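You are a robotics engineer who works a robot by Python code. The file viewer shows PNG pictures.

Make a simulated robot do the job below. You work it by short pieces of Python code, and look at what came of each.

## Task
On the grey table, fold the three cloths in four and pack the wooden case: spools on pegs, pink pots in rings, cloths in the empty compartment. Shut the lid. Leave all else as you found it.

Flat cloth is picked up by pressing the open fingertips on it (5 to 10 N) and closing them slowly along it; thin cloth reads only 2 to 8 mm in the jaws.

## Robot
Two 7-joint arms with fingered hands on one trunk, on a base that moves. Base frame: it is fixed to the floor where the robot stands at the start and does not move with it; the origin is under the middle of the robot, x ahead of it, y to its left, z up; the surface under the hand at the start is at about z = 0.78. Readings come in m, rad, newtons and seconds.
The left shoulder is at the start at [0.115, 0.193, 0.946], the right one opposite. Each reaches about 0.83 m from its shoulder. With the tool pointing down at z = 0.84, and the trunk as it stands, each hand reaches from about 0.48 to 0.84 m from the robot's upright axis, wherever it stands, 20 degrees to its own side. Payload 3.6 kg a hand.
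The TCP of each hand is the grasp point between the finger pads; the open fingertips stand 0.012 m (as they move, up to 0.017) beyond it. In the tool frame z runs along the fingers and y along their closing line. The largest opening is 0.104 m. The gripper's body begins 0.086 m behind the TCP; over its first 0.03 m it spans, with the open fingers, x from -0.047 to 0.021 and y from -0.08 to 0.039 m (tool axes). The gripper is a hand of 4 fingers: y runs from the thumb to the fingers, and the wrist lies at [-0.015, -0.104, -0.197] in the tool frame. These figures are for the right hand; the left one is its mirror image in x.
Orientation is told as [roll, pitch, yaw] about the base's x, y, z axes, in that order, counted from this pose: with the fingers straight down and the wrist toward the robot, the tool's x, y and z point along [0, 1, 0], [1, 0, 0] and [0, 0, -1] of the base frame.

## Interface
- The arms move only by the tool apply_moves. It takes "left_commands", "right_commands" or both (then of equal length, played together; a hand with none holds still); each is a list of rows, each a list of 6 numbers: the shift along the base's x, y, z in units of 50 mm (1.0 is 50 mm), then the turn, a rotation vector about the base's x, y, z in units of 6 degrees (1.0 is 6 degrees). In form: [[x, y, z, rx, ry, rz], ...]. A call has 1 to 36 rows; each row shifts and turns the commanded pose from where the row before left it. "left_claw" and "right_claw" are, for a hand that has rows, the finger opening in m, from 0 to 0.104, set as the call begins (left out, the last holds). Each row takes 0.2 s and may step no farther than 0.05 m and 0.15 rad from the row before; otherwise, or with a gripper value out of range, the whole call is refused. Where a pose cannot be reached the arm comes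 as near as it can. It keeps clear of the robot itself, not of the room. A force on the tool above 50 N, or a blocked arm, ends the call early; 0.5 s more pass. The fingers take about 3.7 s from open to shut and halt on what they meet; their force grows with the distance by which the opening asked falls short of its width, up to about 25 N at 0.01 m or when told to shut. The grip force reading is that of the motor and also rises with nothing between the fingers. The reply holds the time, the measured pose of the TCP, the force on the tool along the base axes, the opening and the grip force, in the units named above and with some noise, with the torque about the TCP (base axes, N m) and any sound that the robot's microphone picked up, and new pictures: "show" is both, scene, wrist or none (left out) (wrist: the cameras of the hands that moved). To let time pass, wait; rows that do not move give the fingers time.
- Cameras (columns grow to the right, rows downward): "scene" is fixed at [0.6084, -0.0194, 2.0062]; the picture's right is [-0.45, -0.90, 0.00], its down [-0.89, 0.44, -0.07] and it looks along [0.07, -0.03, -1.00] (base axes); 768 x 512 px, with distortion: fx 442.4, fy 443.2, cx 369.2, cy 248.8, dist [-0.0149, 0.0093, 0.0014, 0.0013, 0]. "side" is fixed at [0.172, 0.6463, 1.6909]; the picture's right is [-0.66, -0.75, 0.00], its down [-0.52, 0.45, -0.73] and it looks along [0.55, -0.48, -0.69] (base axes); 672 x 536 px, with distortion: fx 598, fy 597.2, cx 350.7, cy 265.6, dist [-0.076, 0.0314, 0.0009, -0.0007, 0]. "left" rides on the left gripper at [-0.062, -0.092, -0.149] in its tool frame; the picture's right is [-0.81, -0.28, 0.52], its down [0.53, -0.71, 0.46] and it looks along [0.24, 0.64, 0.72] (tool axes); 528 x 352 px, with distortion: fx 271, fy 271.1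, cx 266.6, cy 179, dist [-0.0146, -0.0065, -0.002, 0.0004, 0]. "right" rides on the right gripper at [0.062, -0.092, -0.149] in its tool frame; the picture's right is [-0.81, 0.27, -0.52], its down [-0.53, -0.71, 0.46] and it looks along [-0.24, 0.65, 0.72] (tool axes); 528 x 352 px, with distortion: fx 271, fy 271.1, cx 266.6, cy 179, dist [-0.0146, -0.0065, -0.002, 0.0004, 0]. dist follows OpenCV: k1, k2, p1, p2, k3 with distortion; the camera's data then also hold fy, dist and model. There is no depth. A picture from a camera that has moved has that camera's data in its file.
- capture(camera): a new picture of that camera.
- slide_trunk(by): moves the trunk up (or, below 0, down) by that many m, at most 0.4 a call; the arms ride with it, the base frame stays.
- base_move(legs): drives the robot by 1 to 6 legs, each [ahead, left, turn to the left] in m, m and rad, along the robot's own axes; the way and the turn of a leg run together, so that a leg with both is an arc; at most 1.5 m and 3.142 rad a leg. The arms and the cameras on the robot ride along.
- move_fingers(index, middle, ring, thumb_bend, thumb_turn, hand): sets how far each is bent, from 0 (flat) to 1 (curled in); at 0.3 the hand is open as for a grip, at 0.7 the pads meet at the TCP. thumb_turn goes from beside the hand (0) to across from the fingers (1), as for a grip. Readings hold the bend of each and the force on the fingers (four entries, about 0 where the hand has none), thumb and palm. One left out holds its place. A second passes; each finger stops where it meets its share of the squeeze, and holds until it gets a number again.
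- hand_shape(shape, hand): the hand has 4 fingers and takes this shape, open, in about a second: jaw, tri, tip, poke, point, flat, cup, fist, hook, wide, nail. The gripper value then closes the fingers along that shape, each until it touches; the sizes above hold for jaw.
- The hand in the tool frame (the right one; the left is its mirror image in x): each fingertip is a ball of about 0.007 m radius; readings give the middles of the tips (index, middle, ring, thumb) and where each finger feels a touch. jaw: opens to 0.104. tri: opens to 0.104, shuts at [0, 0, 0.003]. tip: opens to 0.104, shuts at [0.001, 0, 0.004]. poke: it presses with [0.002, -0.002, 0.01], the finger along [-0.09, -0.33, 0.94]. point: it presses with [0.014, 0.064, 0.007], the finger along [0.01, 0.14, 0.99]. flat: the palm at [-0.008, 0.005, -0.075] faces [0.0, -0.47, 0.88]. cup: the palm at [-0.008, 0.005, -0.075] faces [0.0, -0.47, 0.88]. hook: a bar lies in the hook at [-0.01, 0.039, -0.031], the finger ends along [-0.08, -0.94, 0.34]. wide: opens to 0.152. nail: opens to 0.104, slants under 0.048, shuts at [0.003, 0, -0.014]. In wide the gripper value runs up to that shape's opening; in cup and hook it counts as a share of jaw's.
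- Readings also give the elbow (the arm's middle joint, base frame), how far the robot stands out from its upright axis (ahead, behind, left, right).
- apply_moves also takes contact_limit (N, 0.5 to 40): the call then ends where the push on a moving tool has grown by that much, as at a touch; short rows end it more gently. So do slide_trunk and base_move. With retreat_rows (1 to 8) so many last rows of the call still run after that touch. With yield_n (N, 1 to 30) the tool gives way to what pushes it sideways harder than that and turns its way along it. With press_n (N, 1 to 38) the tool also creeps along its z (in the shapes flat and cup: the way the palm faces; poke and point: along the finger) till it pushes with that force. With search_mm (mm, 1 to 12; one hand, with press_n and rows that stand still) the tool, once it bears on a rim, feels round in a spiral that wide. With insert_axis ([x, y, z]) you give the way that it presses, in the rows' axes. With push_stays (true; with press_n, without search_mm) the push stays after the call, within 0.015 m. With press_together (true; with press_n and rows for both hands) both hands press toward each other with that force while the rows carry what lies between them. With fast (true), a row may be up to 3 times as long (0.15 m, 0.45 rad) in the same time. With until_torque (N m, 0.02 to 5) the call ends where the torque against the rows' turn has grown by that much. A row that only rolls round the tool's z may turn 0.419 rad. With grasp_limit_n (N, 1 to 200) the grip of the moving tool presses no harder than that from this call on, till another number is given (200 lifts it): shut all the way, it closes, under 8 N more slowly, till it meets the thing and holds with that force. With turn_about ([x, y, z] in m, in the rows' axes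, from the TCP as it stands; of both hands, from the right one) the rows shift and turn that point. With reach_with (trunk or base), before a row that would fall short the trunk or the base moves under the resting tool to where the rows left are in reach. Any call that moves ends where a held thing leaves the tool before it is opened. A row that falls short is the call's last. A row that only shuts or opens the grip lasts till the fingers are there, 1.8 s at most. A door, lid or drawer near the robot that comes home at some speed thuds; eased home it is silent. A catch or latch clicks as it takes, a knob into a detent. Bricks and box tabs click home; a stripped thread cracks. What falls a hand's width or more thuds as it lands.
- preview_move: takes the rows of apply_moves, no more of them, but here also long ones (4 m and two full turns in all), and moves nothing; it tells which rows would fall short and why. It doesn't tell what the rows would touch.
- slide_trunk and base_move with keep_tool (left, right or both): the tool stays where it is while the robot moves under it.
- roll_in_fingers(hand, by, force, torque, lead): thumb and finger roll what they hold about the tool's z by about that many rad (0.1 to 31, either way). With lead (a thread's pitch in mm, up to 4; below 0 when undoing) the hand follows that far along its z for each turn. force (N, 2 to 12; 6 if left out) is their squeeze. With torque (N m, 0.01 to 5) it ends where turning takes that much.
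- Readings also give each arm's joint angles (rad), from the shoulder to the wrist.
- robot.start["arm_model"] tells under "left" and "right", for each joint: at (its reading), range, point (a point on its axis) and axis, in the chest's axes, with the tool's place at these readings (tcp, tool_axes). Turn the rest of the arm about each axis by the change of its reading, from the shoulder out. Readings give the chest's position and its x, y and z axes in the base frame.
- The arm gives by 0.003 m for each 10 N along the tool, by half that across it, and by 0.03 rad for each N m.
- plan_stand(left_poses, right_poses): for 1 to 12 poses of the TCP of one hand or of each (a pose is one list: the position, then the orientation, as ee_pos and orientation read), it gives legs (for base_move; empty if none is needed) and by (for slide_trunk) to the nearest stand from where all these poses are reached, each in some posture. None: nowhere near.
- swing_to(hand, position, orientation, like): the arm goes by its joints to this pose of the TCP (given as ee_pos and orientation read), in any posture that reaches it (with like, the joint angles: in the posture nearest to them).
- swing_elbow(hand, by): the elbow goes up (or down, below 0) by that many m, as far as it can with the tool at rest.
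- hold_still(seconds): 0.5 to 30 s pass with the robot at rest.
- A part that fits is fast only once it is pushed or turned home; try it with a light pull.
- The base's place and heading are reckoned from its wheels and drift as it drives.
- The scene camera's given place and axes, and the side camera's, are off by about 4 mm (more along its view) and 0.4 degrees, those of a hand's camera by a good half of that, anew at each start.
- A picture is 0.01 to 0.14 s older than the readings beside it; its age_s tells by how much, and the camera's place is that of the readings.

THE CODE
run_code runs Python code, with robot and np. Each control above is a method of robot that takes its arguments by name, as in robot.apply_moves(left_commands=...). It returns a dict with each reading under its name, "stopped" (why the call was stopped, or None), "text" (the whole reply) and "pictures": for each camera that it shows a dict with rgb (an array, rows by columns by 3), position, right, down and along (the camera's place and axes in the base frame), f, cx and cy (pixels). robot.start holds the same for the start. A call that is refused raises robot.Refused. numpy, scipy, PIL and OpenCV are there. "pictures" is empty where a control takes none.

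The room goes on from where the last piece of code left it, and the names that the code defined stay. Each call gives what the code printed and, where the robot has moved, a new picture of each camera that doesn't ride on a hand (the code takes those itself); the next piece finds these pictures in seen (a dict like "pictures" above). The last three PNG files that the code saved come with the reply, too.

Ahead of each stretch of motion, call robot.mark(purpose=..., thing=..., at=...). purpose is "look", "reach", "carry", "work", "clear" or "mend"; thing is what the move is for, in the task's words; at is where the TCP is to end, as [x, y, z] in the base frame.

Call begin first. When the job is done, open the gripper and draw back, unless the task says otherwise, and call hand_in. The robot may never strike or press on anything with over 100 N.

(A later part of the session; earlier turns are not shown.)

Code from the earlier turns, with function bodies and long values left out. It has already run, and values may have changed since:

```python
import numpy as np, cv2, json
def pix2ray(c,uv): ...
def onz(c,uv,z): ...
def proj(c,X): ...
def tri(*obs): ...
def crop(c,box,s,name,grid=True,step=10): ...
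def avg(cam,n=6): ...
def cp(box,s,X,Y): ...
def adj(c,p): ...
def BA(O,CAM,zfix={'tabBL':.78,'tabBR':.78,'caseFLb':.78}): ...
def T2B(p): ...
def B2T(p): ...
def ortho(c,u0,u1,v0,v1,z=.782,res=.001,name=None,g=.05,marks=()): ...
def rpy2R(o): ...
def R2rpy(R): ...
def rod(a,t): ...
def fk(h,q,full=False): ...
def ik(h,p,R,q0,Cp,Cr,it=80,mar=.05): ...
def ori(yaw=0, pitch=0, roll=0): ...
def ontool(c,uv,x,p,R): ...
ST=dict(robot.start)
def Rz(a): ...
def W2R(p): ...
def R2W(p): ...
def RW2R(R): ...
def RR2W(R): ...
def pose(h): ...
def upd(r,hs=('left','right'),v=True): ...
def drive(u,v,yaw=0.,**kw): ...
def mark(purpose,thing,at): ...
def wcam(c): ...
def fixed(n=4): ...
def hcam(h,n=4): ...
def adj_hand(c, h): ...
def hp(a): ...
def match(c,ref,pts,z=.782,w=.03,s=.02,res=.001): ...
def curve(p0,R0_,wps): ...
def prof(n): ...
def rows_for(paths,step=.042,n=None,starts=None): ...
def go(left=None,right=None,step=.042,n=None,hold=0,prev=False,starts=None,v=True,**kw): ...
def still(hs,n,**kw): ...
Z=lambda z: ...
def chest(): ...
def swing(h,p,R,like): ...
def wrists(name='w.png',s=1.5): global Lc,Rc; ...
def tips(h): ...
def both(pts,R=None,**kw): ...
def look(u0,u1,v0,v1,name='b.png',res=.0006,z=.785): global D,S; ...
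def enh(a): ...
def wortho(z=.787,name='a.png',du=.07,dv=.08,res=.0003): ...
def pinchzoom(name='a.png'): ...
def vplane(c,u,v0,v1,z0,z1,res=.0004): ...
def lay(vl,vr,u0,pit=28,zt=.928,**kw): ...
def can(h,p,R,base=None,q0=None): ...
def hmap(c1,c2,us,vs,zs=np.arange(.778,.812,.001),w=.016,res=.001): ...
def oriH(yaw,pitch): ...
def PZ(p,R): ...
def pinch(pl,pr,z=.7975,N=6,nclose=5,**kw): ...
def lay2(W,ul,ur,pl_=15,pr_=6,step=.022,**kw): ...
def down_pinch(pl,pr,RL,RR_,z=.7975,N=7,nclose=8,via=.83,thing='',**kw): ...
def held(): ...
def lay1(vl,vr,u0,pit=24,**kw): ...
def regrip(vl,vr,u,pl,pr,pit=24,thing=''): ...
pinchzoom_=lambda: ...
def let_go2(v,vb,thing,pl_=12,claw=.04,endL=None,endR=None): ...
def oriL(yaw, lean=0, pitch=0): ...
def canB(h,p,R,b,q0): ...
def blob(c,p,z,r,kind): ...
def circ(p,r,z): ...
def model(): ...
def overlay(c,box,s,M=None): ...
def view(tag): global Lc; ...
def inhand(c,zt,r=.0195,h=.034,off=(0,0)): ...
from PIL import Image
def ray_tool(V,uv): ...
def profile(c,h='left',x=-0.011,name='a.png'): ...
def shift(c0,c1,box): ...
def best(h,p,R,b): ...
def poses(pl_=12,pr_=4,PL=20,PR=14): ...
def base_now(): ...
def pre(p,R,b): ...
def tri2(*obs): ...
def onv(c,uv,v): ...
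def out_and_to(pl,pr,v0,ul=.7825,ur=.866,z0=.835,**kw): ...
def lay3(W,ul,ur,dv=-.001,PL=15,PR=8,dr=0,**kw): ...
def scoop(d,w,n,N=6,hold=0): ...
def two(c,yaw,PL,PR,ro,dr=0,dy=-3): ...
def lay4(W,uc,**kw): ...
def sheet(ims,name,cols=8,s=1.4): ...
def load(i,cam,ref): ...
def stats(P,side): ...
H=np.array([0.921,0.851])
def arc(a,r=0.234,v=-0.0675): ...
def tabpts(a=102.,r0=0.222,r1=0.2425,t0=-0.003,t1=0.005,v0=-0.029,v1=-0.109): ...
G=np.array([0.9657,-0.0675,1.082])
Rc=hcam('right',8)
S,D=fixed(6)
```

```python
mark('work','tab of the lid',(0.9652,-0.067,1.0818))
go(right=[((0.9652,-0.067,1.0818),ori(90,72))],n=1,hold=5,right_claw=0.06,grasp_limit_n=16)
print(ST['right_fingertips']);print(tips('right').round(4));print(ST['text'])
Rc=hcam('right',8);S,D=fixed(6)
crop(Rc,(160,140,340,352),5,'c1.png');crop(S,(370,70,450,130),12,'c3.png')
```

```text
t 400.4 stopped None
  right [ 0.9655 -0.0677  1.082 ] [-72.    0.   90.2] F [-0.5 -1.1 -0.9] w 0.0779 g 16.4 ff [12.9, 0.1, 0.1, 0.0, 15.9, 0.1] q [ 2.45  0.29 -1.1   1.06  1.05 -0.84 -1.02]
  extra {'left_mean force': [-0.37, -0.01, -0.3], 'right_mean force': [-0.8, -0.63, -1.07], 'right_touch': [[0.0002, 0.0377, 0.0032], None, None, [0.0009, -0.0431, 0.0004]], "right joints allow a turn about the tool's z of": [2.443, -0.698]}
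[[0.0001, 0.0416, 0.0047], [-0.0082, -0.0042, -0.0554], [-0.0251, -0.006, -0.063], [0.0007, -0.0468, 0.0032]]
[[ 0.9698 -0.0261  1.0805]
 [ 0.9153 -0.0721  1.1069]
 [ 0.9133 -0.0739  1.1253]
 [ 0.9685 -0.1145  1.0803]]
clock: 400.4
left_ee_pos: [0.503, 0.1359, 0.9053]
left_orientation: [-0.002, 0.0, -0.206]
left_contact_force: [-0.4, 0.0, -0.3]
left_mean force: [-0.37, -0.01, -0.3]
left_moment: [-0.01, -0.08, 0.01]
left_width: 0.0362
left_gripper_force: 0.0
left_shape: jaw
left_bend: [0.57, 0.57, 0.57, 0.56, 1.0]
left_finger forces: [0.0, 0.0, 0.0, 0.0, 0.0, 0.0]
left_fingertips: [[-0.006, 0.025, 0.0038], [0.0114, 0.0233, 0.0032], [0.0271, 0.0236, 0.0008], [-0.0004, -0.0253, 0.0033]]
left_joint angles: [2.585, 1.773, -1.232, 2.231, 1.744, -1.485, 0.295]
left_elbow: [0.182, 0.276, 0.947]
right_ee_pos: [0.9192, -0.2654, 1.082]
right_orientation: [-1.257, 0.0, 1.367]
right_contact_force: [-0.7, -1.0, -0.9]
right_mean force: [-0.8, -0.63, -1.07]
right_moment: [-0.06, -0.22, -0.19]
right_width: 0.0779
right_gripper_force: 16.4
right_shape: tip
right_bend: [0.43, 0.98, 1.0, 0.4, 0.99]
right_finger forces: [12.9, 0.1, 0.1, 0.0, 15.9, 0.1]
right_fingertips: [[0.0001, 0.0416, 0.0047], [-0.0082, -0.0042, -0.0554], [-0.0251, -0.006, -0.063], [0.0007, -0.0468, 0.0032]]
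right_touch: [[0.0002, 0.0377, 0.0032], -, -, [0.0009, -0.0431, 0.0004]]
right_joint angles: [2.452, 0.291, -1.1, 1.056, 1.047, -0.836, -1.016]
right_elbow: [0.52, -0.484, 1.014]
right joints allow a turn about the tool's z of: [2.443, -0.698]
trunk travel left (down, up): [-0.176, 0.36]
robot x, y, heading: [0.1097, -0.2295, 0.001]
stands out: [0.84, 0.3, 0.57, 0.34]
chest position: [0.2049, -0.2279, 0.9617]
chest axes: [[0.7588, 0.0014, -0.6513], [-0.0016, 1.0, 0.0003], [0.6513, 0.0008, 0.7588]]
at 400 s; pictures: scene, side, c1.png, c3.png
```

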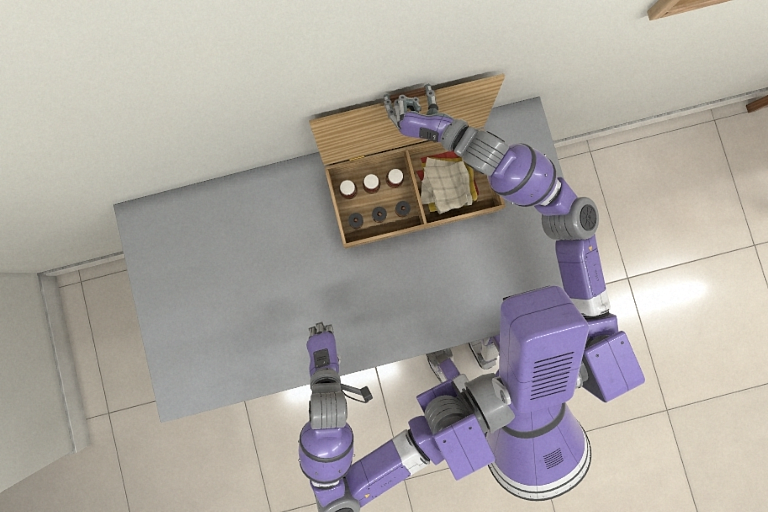

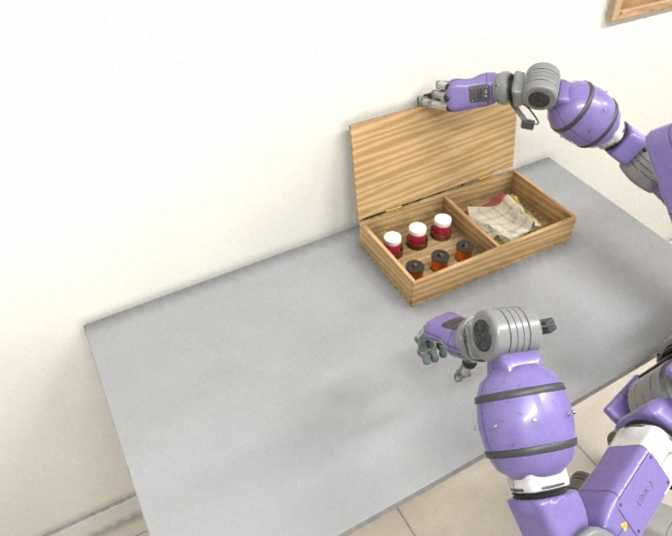

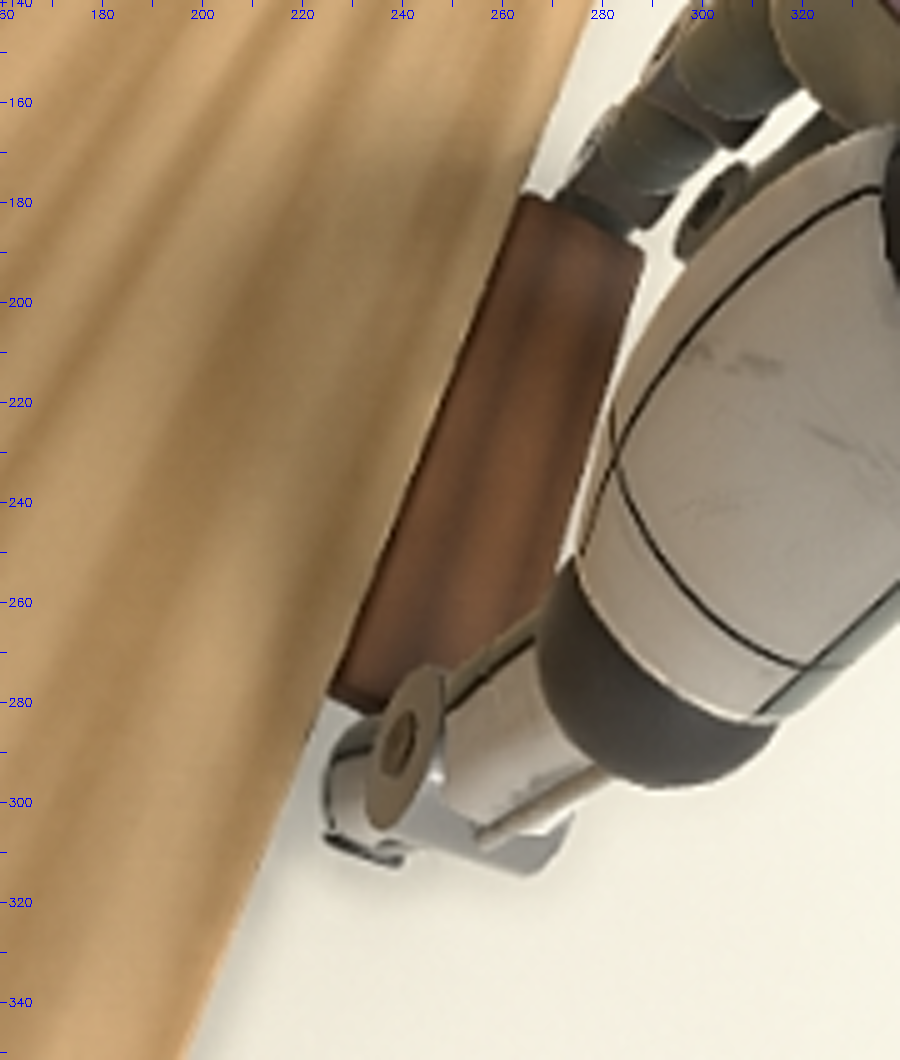

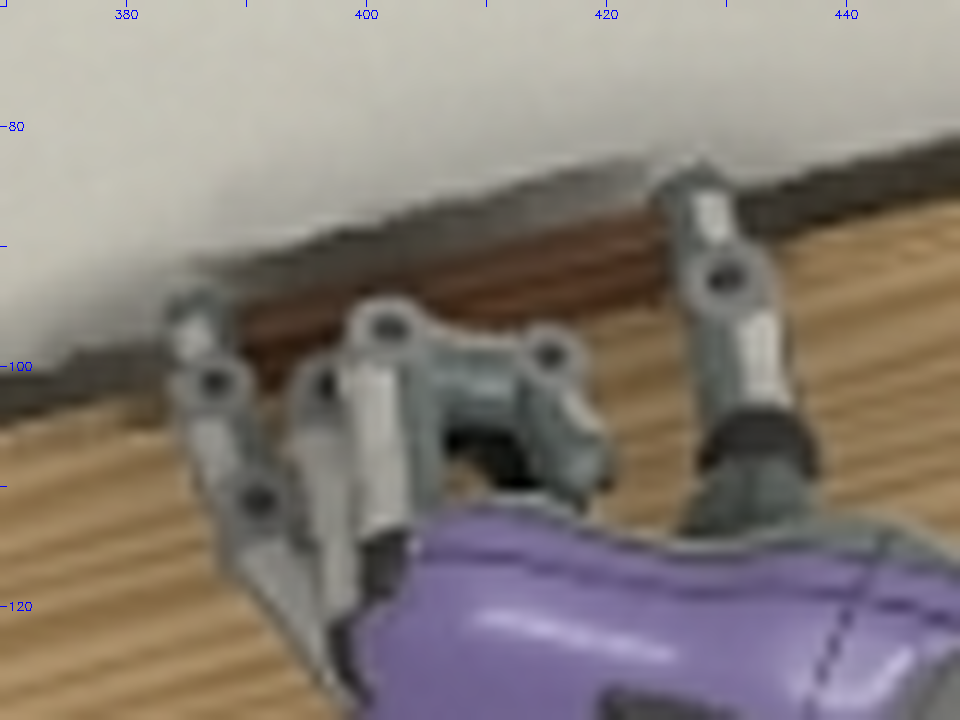

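```python
H=np.array([0.9206,0.8513]);piv=np.array([0.0005,0,0.002])
p,R=pose('right');P=p+R@piv
r0=np.hypot(P[0]-H[0],P[2]-H[1]);a0=np.degrees(np.arctan2(P[2]-H[1],H[0]-P[0]));print(P,r0,a0)
def lidpose(a,p1=55,r=None,dv=0):
    r=r0 if r is None else r
    Rr=ori(90,p1+(72-p1)*a/a0)
    u=H[0]-r*np.cos(np.radians(a))
    P=np.array([u,-0.068+0.006*(0.967-u)+dv,H[1]+r*np.sin(np.radians(a))])
    return (P-Rr@piv,Rr)
for p1 in(72,62,55,45):
    w=[lidpose(a,p1) for a in np.linspace(a0,0,21)[1:]]
    print(p1);go(right=w,prev=True)
    q=np.array(ST['right_joint angles'])
    for a in(75,50,25,0):
        res=can('right',*lidpose(a,p1),q0=q);print('  ',a,res)
```

```text
[ 0.96723614 -0.06772677  1.08090707] 0.2342954061522137 101.48132176302764
72
12 every row is in reach
right fingertips at the last pose, as now bent (base frame): [[0.658, -0.165, 0.851], [0.595, -0.198, 0.878], [0.592, -0.199, 0.896], [0.637, -0.251, 0.851]]
   75 (array([ 2.44087887,  0.45365068, -1.11625349,  1.61234457,  0.86978878, -1.07179019, -0.60314161]), np.float64(0.00017281842278074087))
   50 (array([ 2.37517385,  0.51567375, -1.12887613,  2.021796  ,  0.72429739, -1.27730495, -0.32184909]), np.float64(5.8161447591092464e-06))
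   25 (array([ 2.22209174,  0.51158074, -1.21005769,  2.3141822 ,  0.49180718, -1.44312141, -0.13056627]), np.float64(1.4820589595960596e-05))
   0 (array([ 1.95586857,  0.51287306, -1.35802723,  2.40973569,  0.13241421, -1.45790114, -0.08697303]), np.float64(1.5748409613110377e-06))
62
12 every row is in reach
right fingertips at the last pose, as now bent (base frame): [[0.658, -0.165, 0.85], [0.601, -0.199, 0.887], [0.601, -0.201, 0.904], [0.637, -0.251, 0.85]]
   75 (array([ 2.45317998,  0.44092428, -1.10663341,  1.57772107,  0.92069708, -1.09289784, -0.61820557]), np.float64(0.00011795068468295))
   50 (array([ 2.39983173,  0.50379014, -1.1105861 ,  1.96821161,  0.83107568, -1.29135349, -0.32900276]), np.float64(1.0699086829410092e-06))
   25 (array([ 2.26514351,  0.5121244 , -1.17080107,  2.255408  ,  0.66900287, -1.4302251 , -0.10962464]), np.float64(1.4606772122706177e-06))
   0 (array([ 2.03172997,  0.52255762, -1.29473719,  2.36972108,  0.39493001, -1.43889726, -0.02796945]), np.float64(0.00017342197804597826))
55
12 every row is in reach
right fingertips at the last pose, as now bent (base frame): [[0.657, -0.165, 0.85], [0.605, -0.2, 0.892], [0.607, -0.203, 0.909], [0.637, -0.251, 0.85]]
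   75 (array([ 2.46168849,  0.43159016, -1.1000749 ,  1.55213292,  0.95520972, -1.10788733, -0.6287285 ]), np.float64(8.498599100289125e-05))
   50 (array([ 2.41405517,  0.49391411, -1.09699932,  1.92722852,  0.90208673, -1.30292952, -0.33693829]), np.float64(6.168181500491379e-07))
   25 (array([ 2.28767186,  0.51074556, -1.14433035,  2.20675042,  0.78558426, -1.42120455, -0.10572   ]), np.float64(8.544119396552217e-07))
   0 (array([ 2.0725012 ,  0.53026177, -1.25180576,  2.32425823,  0.56921366, -1.41223689, -0.00623622]), np.float64(3.939758714734364e-05))
45
12 every row is in reach
right fingertips at the last pose, as now bent (base frame): [[0.657, -0.165, 0.85], [0.612, -0.202, 0.898], [0.618, -0.205, 0.915], [0.637, -0.251, 0.85]]
   75 (array([ 2.47367554,  0.4176009 , -1.09089195,  1.51363325,  1.00285444, -1.12965527, -0.64378465]), np.float64(4.889526079612471e-05))
   50 (array([ 2.43149765,  0.47794301, -1.07775314,  1.86440362,  0.99833689, -1.32216696, -0.35057441]), np.float64(0.00013046453522838795))
   25 (array([ 2.31090667,  0.50523532, -1.10907905,  2.12828542,  0.94135057, -1.41305067, -0.11202203]), np.float64(8.335419854016695e-05))
   0 (array([ 2.1119464 ,  0.53733964, -1.19521947,  2.23948161,  0.80113111, -1.37371278, -0.00560446]), np.float64(2.166160709887073e-06))
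at 400 s; pictures: scene, side
```

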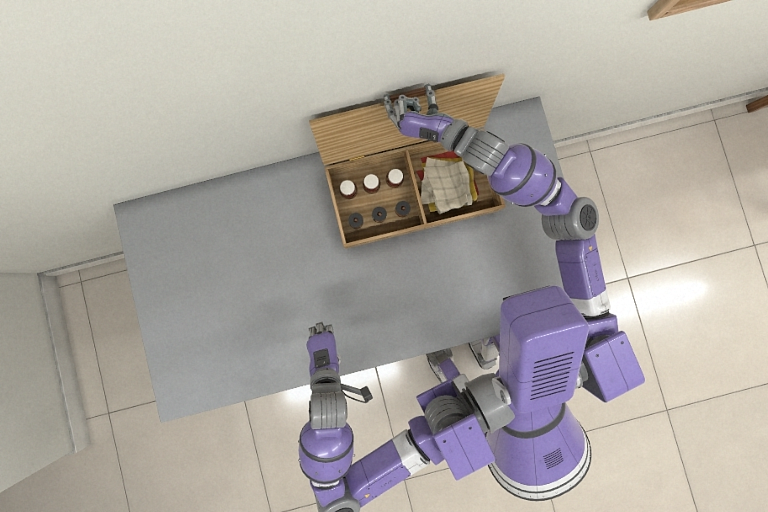

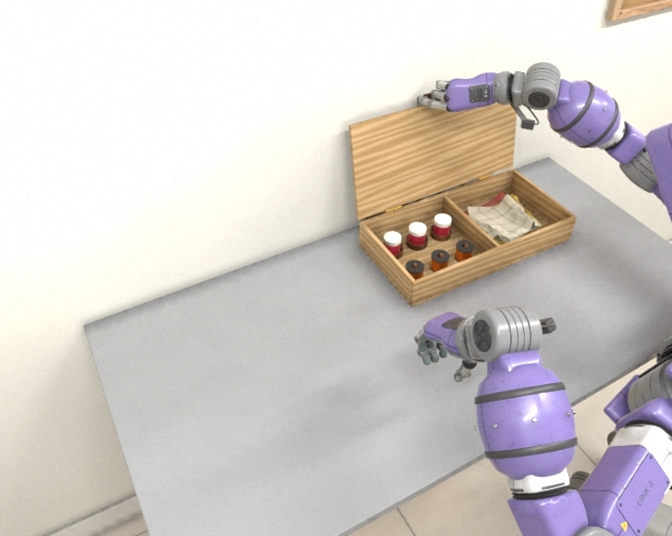

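```python
S0,D0=S,D
mark('work','lid',lidpose(0)[0])
go(right=[lidpose(a) for a in np.linspace(a0,65,10)[1:]],n=9)
print(ST['right_fingertips'],ST.get('right_touch'),ST['right_moment'])
Rc=hcam('right',6);S,D=fixed(6)
Image.fromarray(cv2.resize(Rc['rgb'],None,fx=2.5,fy=2.5,interpolation=cv2.INTER_CUBIC)).save('w.png')
print(shift(D0,D,(350,230,440,310)))
```

```text
t 402.7 stopped None
  right [ 0.8197 -0.0671  1.0651] [-66.3   0.   90.1] F [-1.5 -0.7 -1.3] w 0.0788 g 16.1 ff [13.1, 0.1, 0.0, 0.0, 15.0, 0.0] q [ 2.48  0.47 -1.12  1.71  0.95 -1.18 -0.5 ]
  extra {'right_touch': [[0.0012, 0.0376, 0.002], None, None, [0.0011, -0.0416, -0.0001]], "right joints allow a turn about the tool's z of": [2.793, -2.793]}
[[0.0002, 0.0426, 0.0056], [-0.0091, -0.0029, -0.0593], [-0.025, -0.0045, -0.0647], [0.0002, -0.0464, 0.0031]] [[0.0012, 0.0376, 0.002], None, None, [0.0011, -0.0416, -0.0001]] [-0.07, -0.29, -0.17]
(array([-0.04,  0.  ], dtype=float32), 0.993)
at 403 s; pictures: scene, side, w.png
```

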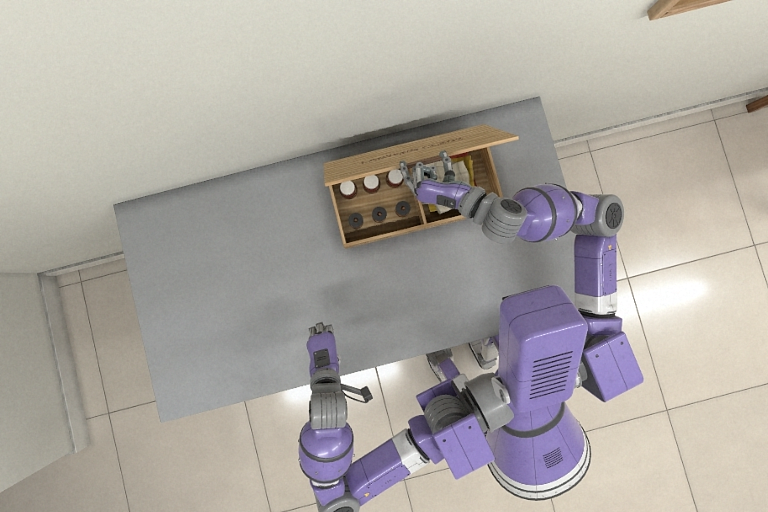

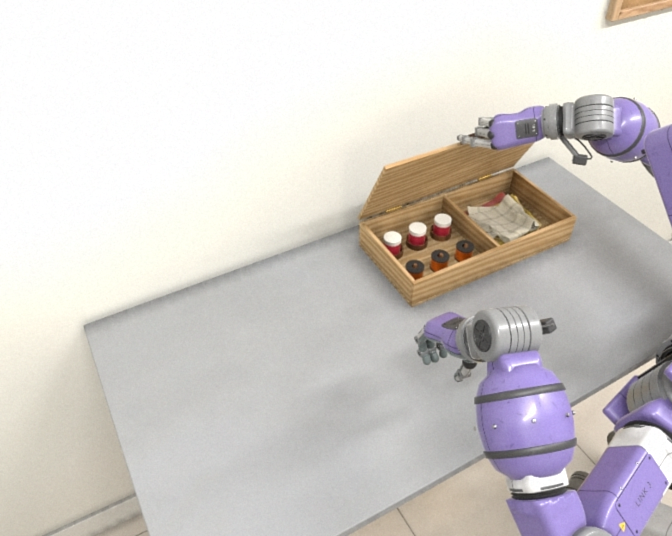

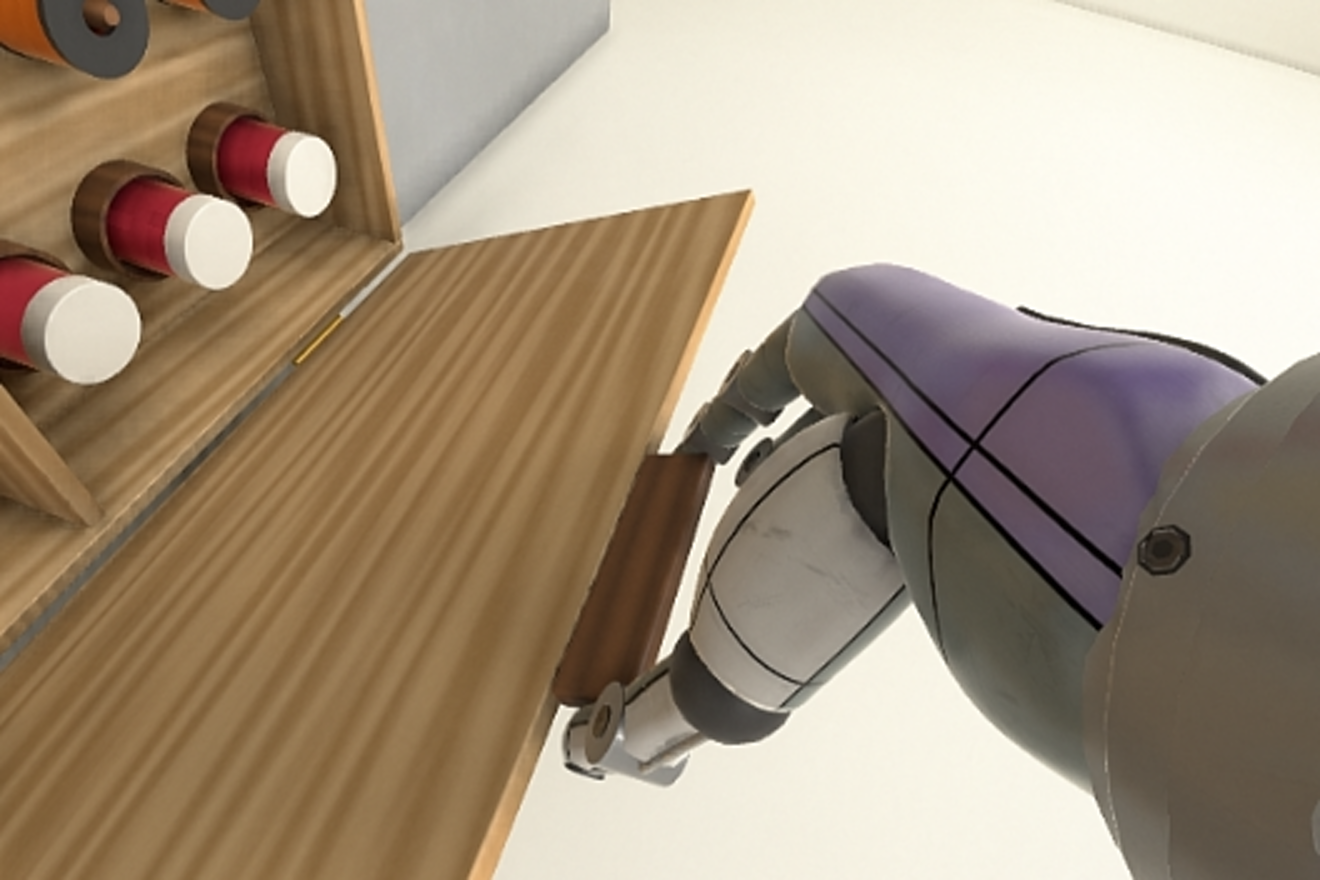

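```python
go(right=[lidpose(a) for a in np.linspace(65,9,15)[1:]],n=14)
print(ST['right_fingertips'],ST.get('right_touch'),ST['right_moment'])
Rc=hcam('right',6);S,D=fixed(6)
Image.fromarray(cv2.resize(Rc['rgb'],None,fx=2.5,fy=2.5,interpolation=cv2.INTER_CUBIC)).save('w.png')
print(shift(D0,D,(390,285,440,310)))
```

```text
t 404.3 stopped stopped in row 7 (right hand): the held thing left the tool; the commanded pose is now the measured one
  right [ 0.7355 -0.0653  0.9991] [-61.2   0.1  89.9] F [-0.8  1.5 -1. ] w 0.0544 g 0.0 ff [0.0, 0.1, 0.1, 0.0, 0.1, 0.1] q [ 2.4   0.51 -1.13  2.06  0.88 -1.36 -0.21]
  extra {"right joints allow a turn about the tool's z of": [2.443, -2.618], 'heard': 'thud', 'stopped in row 7 (right hand)': 'the held thing left the tool; the commanded pose is now the measured one'}
[[0.0005, 0.0364, 0.0043], [-0.0086, -0.0039, -0.0504], [-0.0241, -0.0073, -0.0578], [0.0002, -0.0368, 0.0028]] [[0.0012, 0.0376, 0.002], None, None, [0.0011, -0.0416, -0.0001]] [-0.07, -0.21, -0.18]
(array([ 0.13, -0.08], dtype=float32), 0.958)
at 404 s; pictures: scene, side, w.png
```

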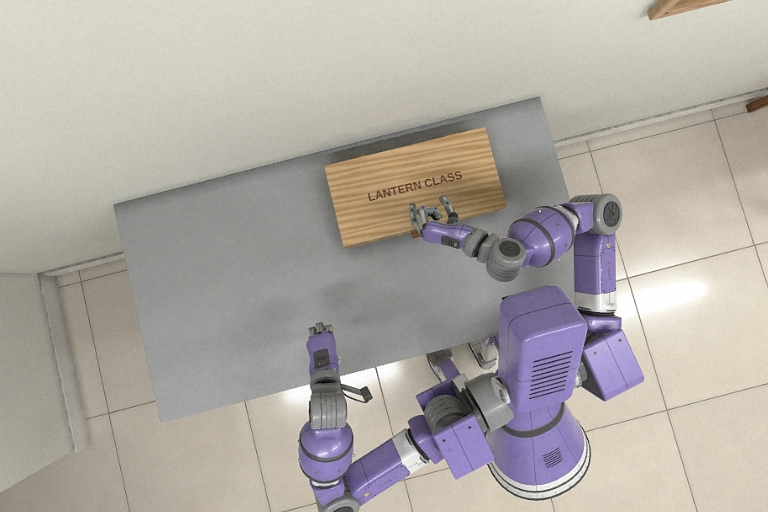

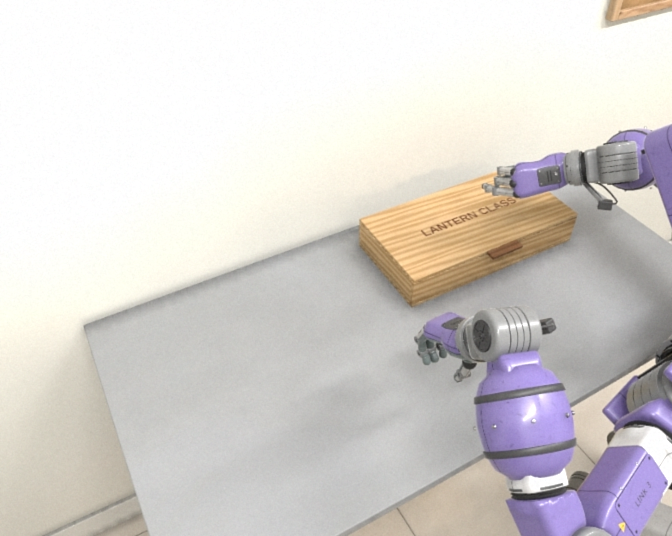

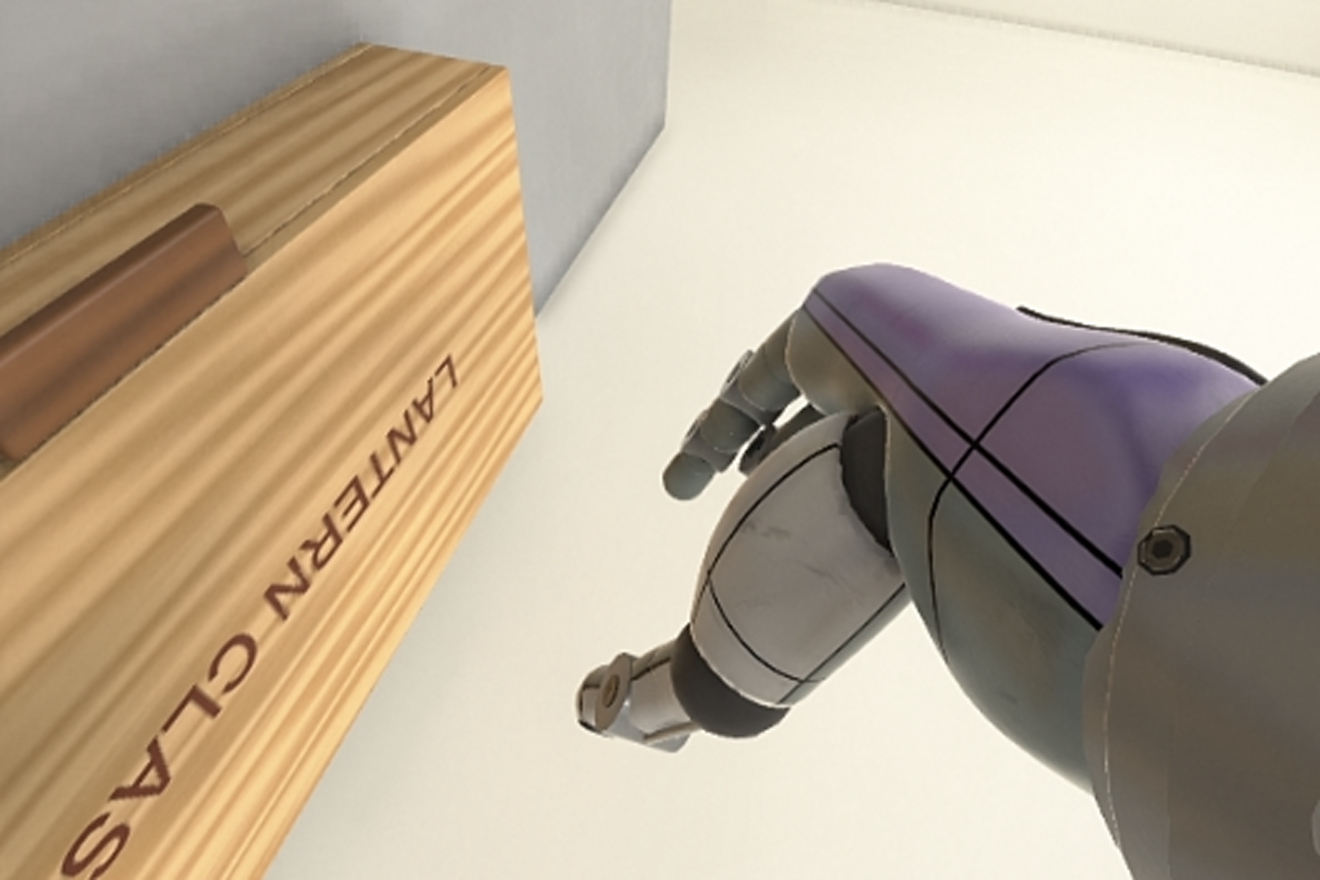

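```python
Rc=hcam('right',8);Lc=hcam('left',8);S,D=fixed(8)
crop(D,(345,165,590,315),5,'c1.png')
crop(Rc,(0,0,230,200),5,'c2.png')
crop(Lc,(230,0,470,120),5,'c3.png')
```

```text
at 404 s; pictures: c1.png, c2.png, c3.png
```

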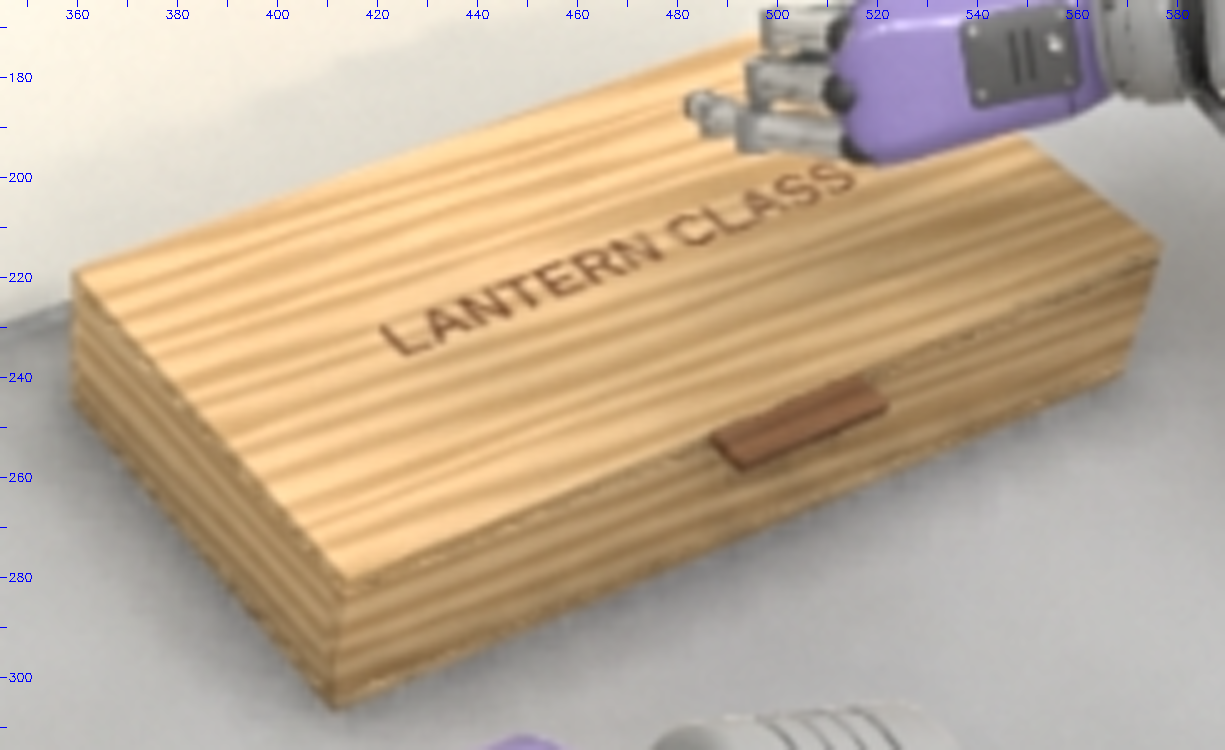

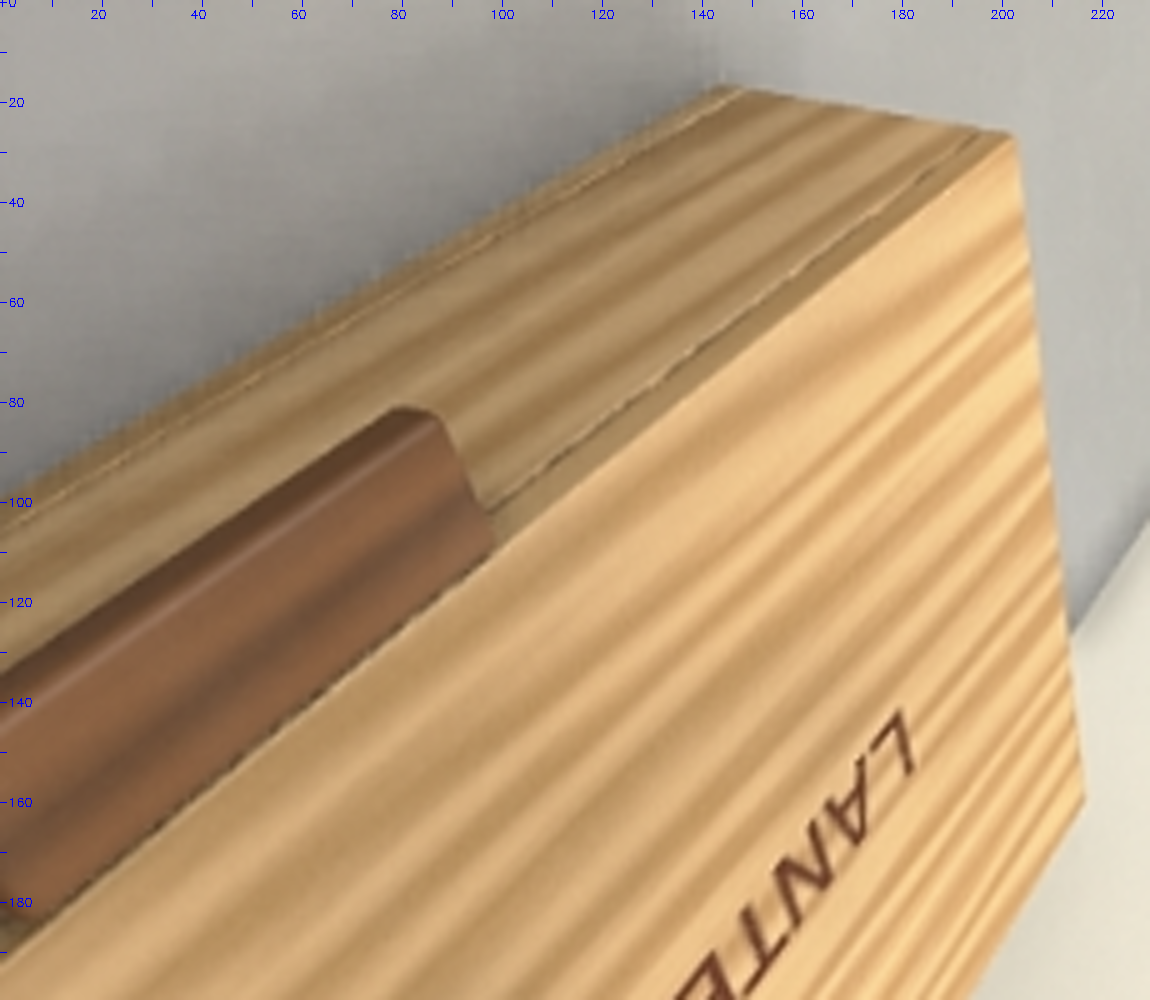

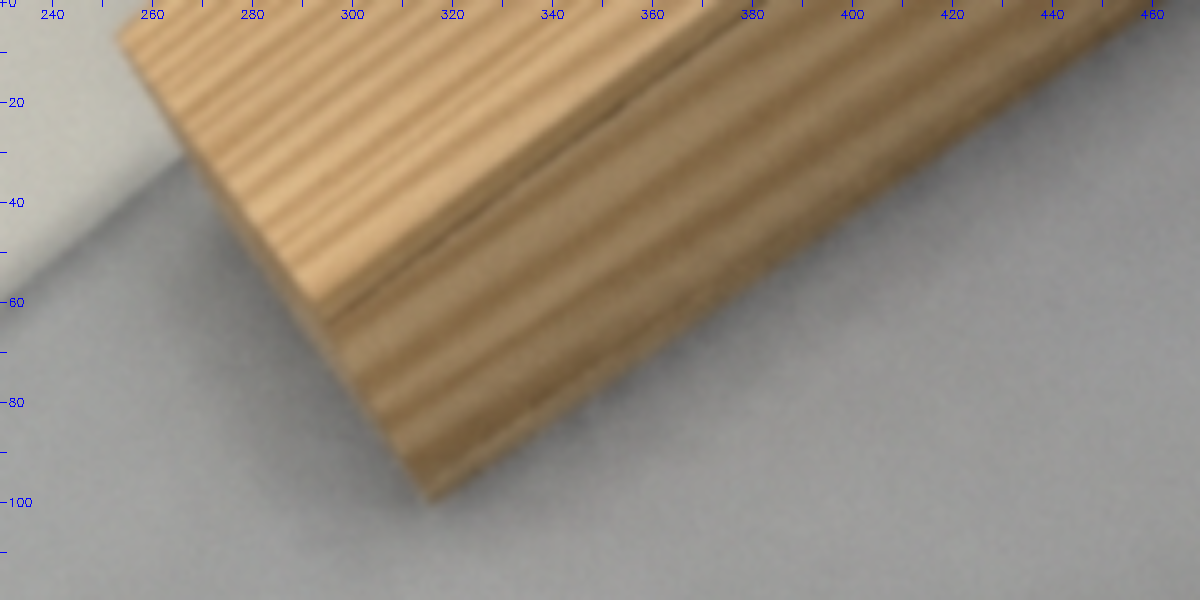

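```python
end=np.array([0.60,-0.22,1.0])
mark('clear','lid',end)
pl,Rl=pose('left')
rows=rows_for({'right':[(end,ori(80,45))]})
n=len(rows['right_commands'])
upd(robot.apply_moves(right_commands=rows['right_commands'],left_commands=[[0]*6]*n,right_claw=0.09,left_claw=0.07,grasp_limit_n=200))
S,D=fixed(6)
crop(D,(345,150,600,315),5,'c1.png')
a=ortho(S,0.62,1.02,-0.36,0.22,z=0.857,res=0.0006,name='o.png')
```

```text
t 406.1 stopped None
  left [0.4753 0.2393 0.9052] [-0.1  0.   0.1] F [-0.4  0.   0. ] w 0.0662 g 0.2 ff [0.0, 0.0, 0.0, 0.1, 0.0, 0.0] q [ 2.59  1.77 -1.22  2.22  1.75 -1.49  0.3 ]
  right [ 0.6    -0.2205  1.    ] [-44.8  -7.1  82.8] F [-1.   1.1 -1.1] w 0.0911 g 0.1 ff [0.0, 0.0, 0.1, 0.1, 0.1, 0.0] q [ 2.44  0.95 -0.73  2.52  1.49 -1.54  0.13]
  extra {"left joints allow a turn about the tool's z of": [1.745, -0.873], "right joints allow a turn about the tool's z of": [0.0, -1.222]}
at 406 s; pictures: scene, side, c1.png, o.png
```

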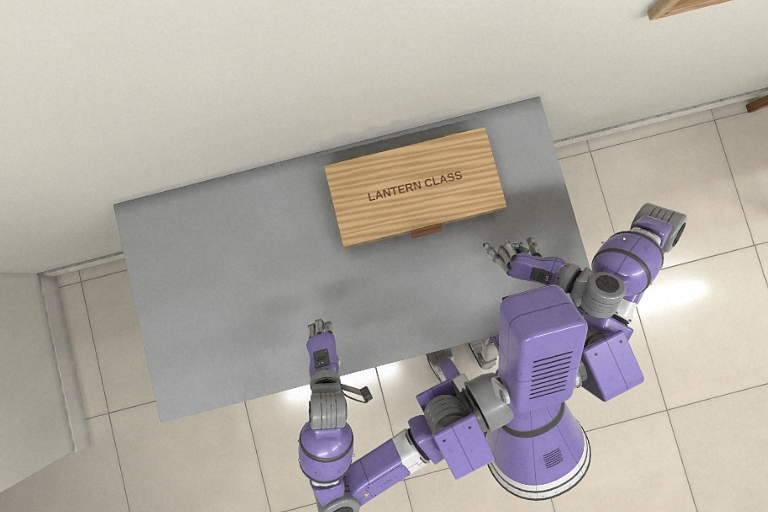

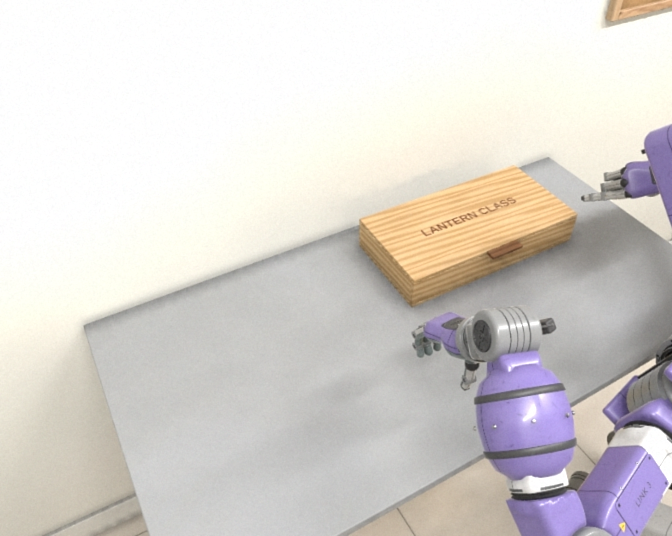

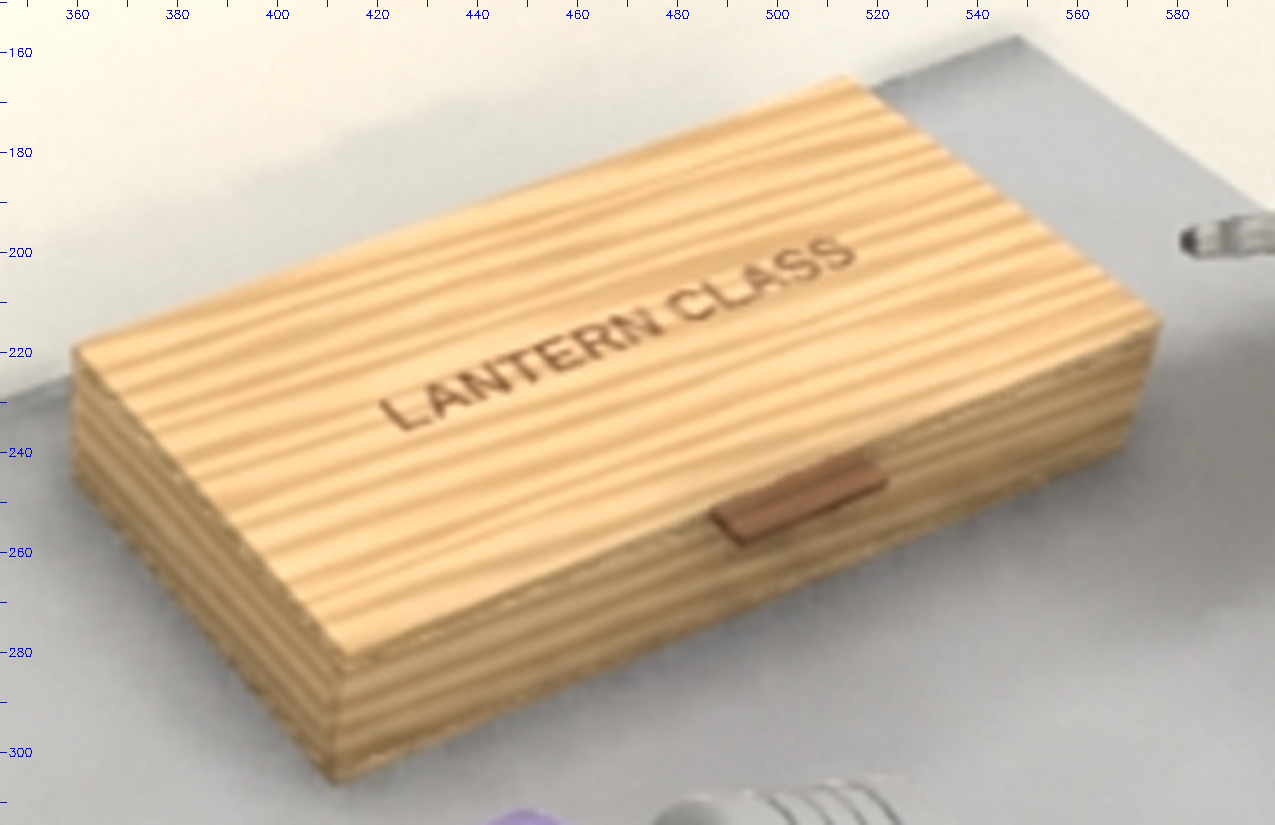

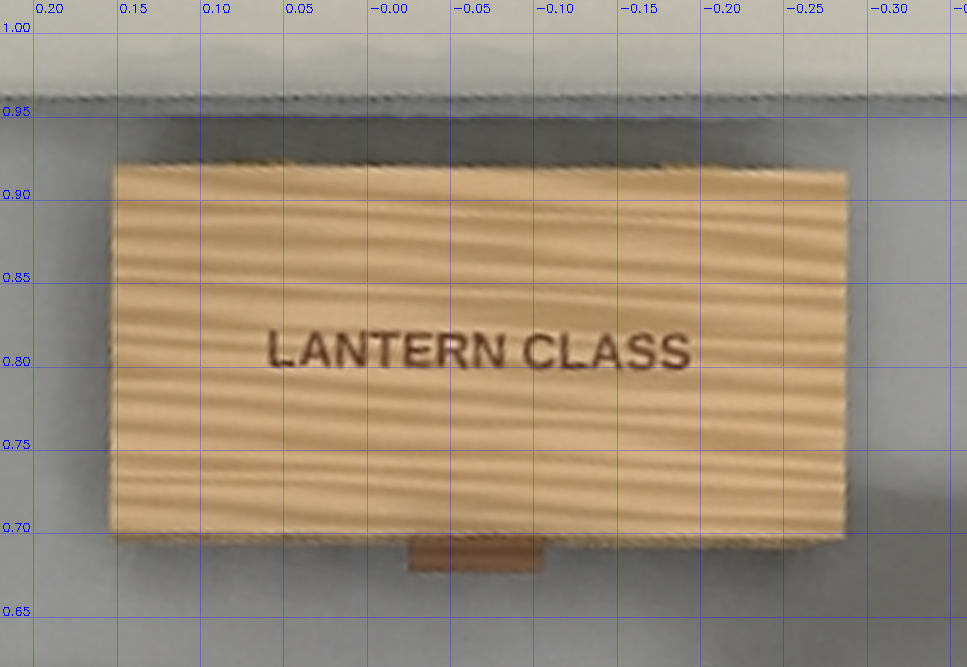

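Request:
hand_in()

```text
Handed in.
```

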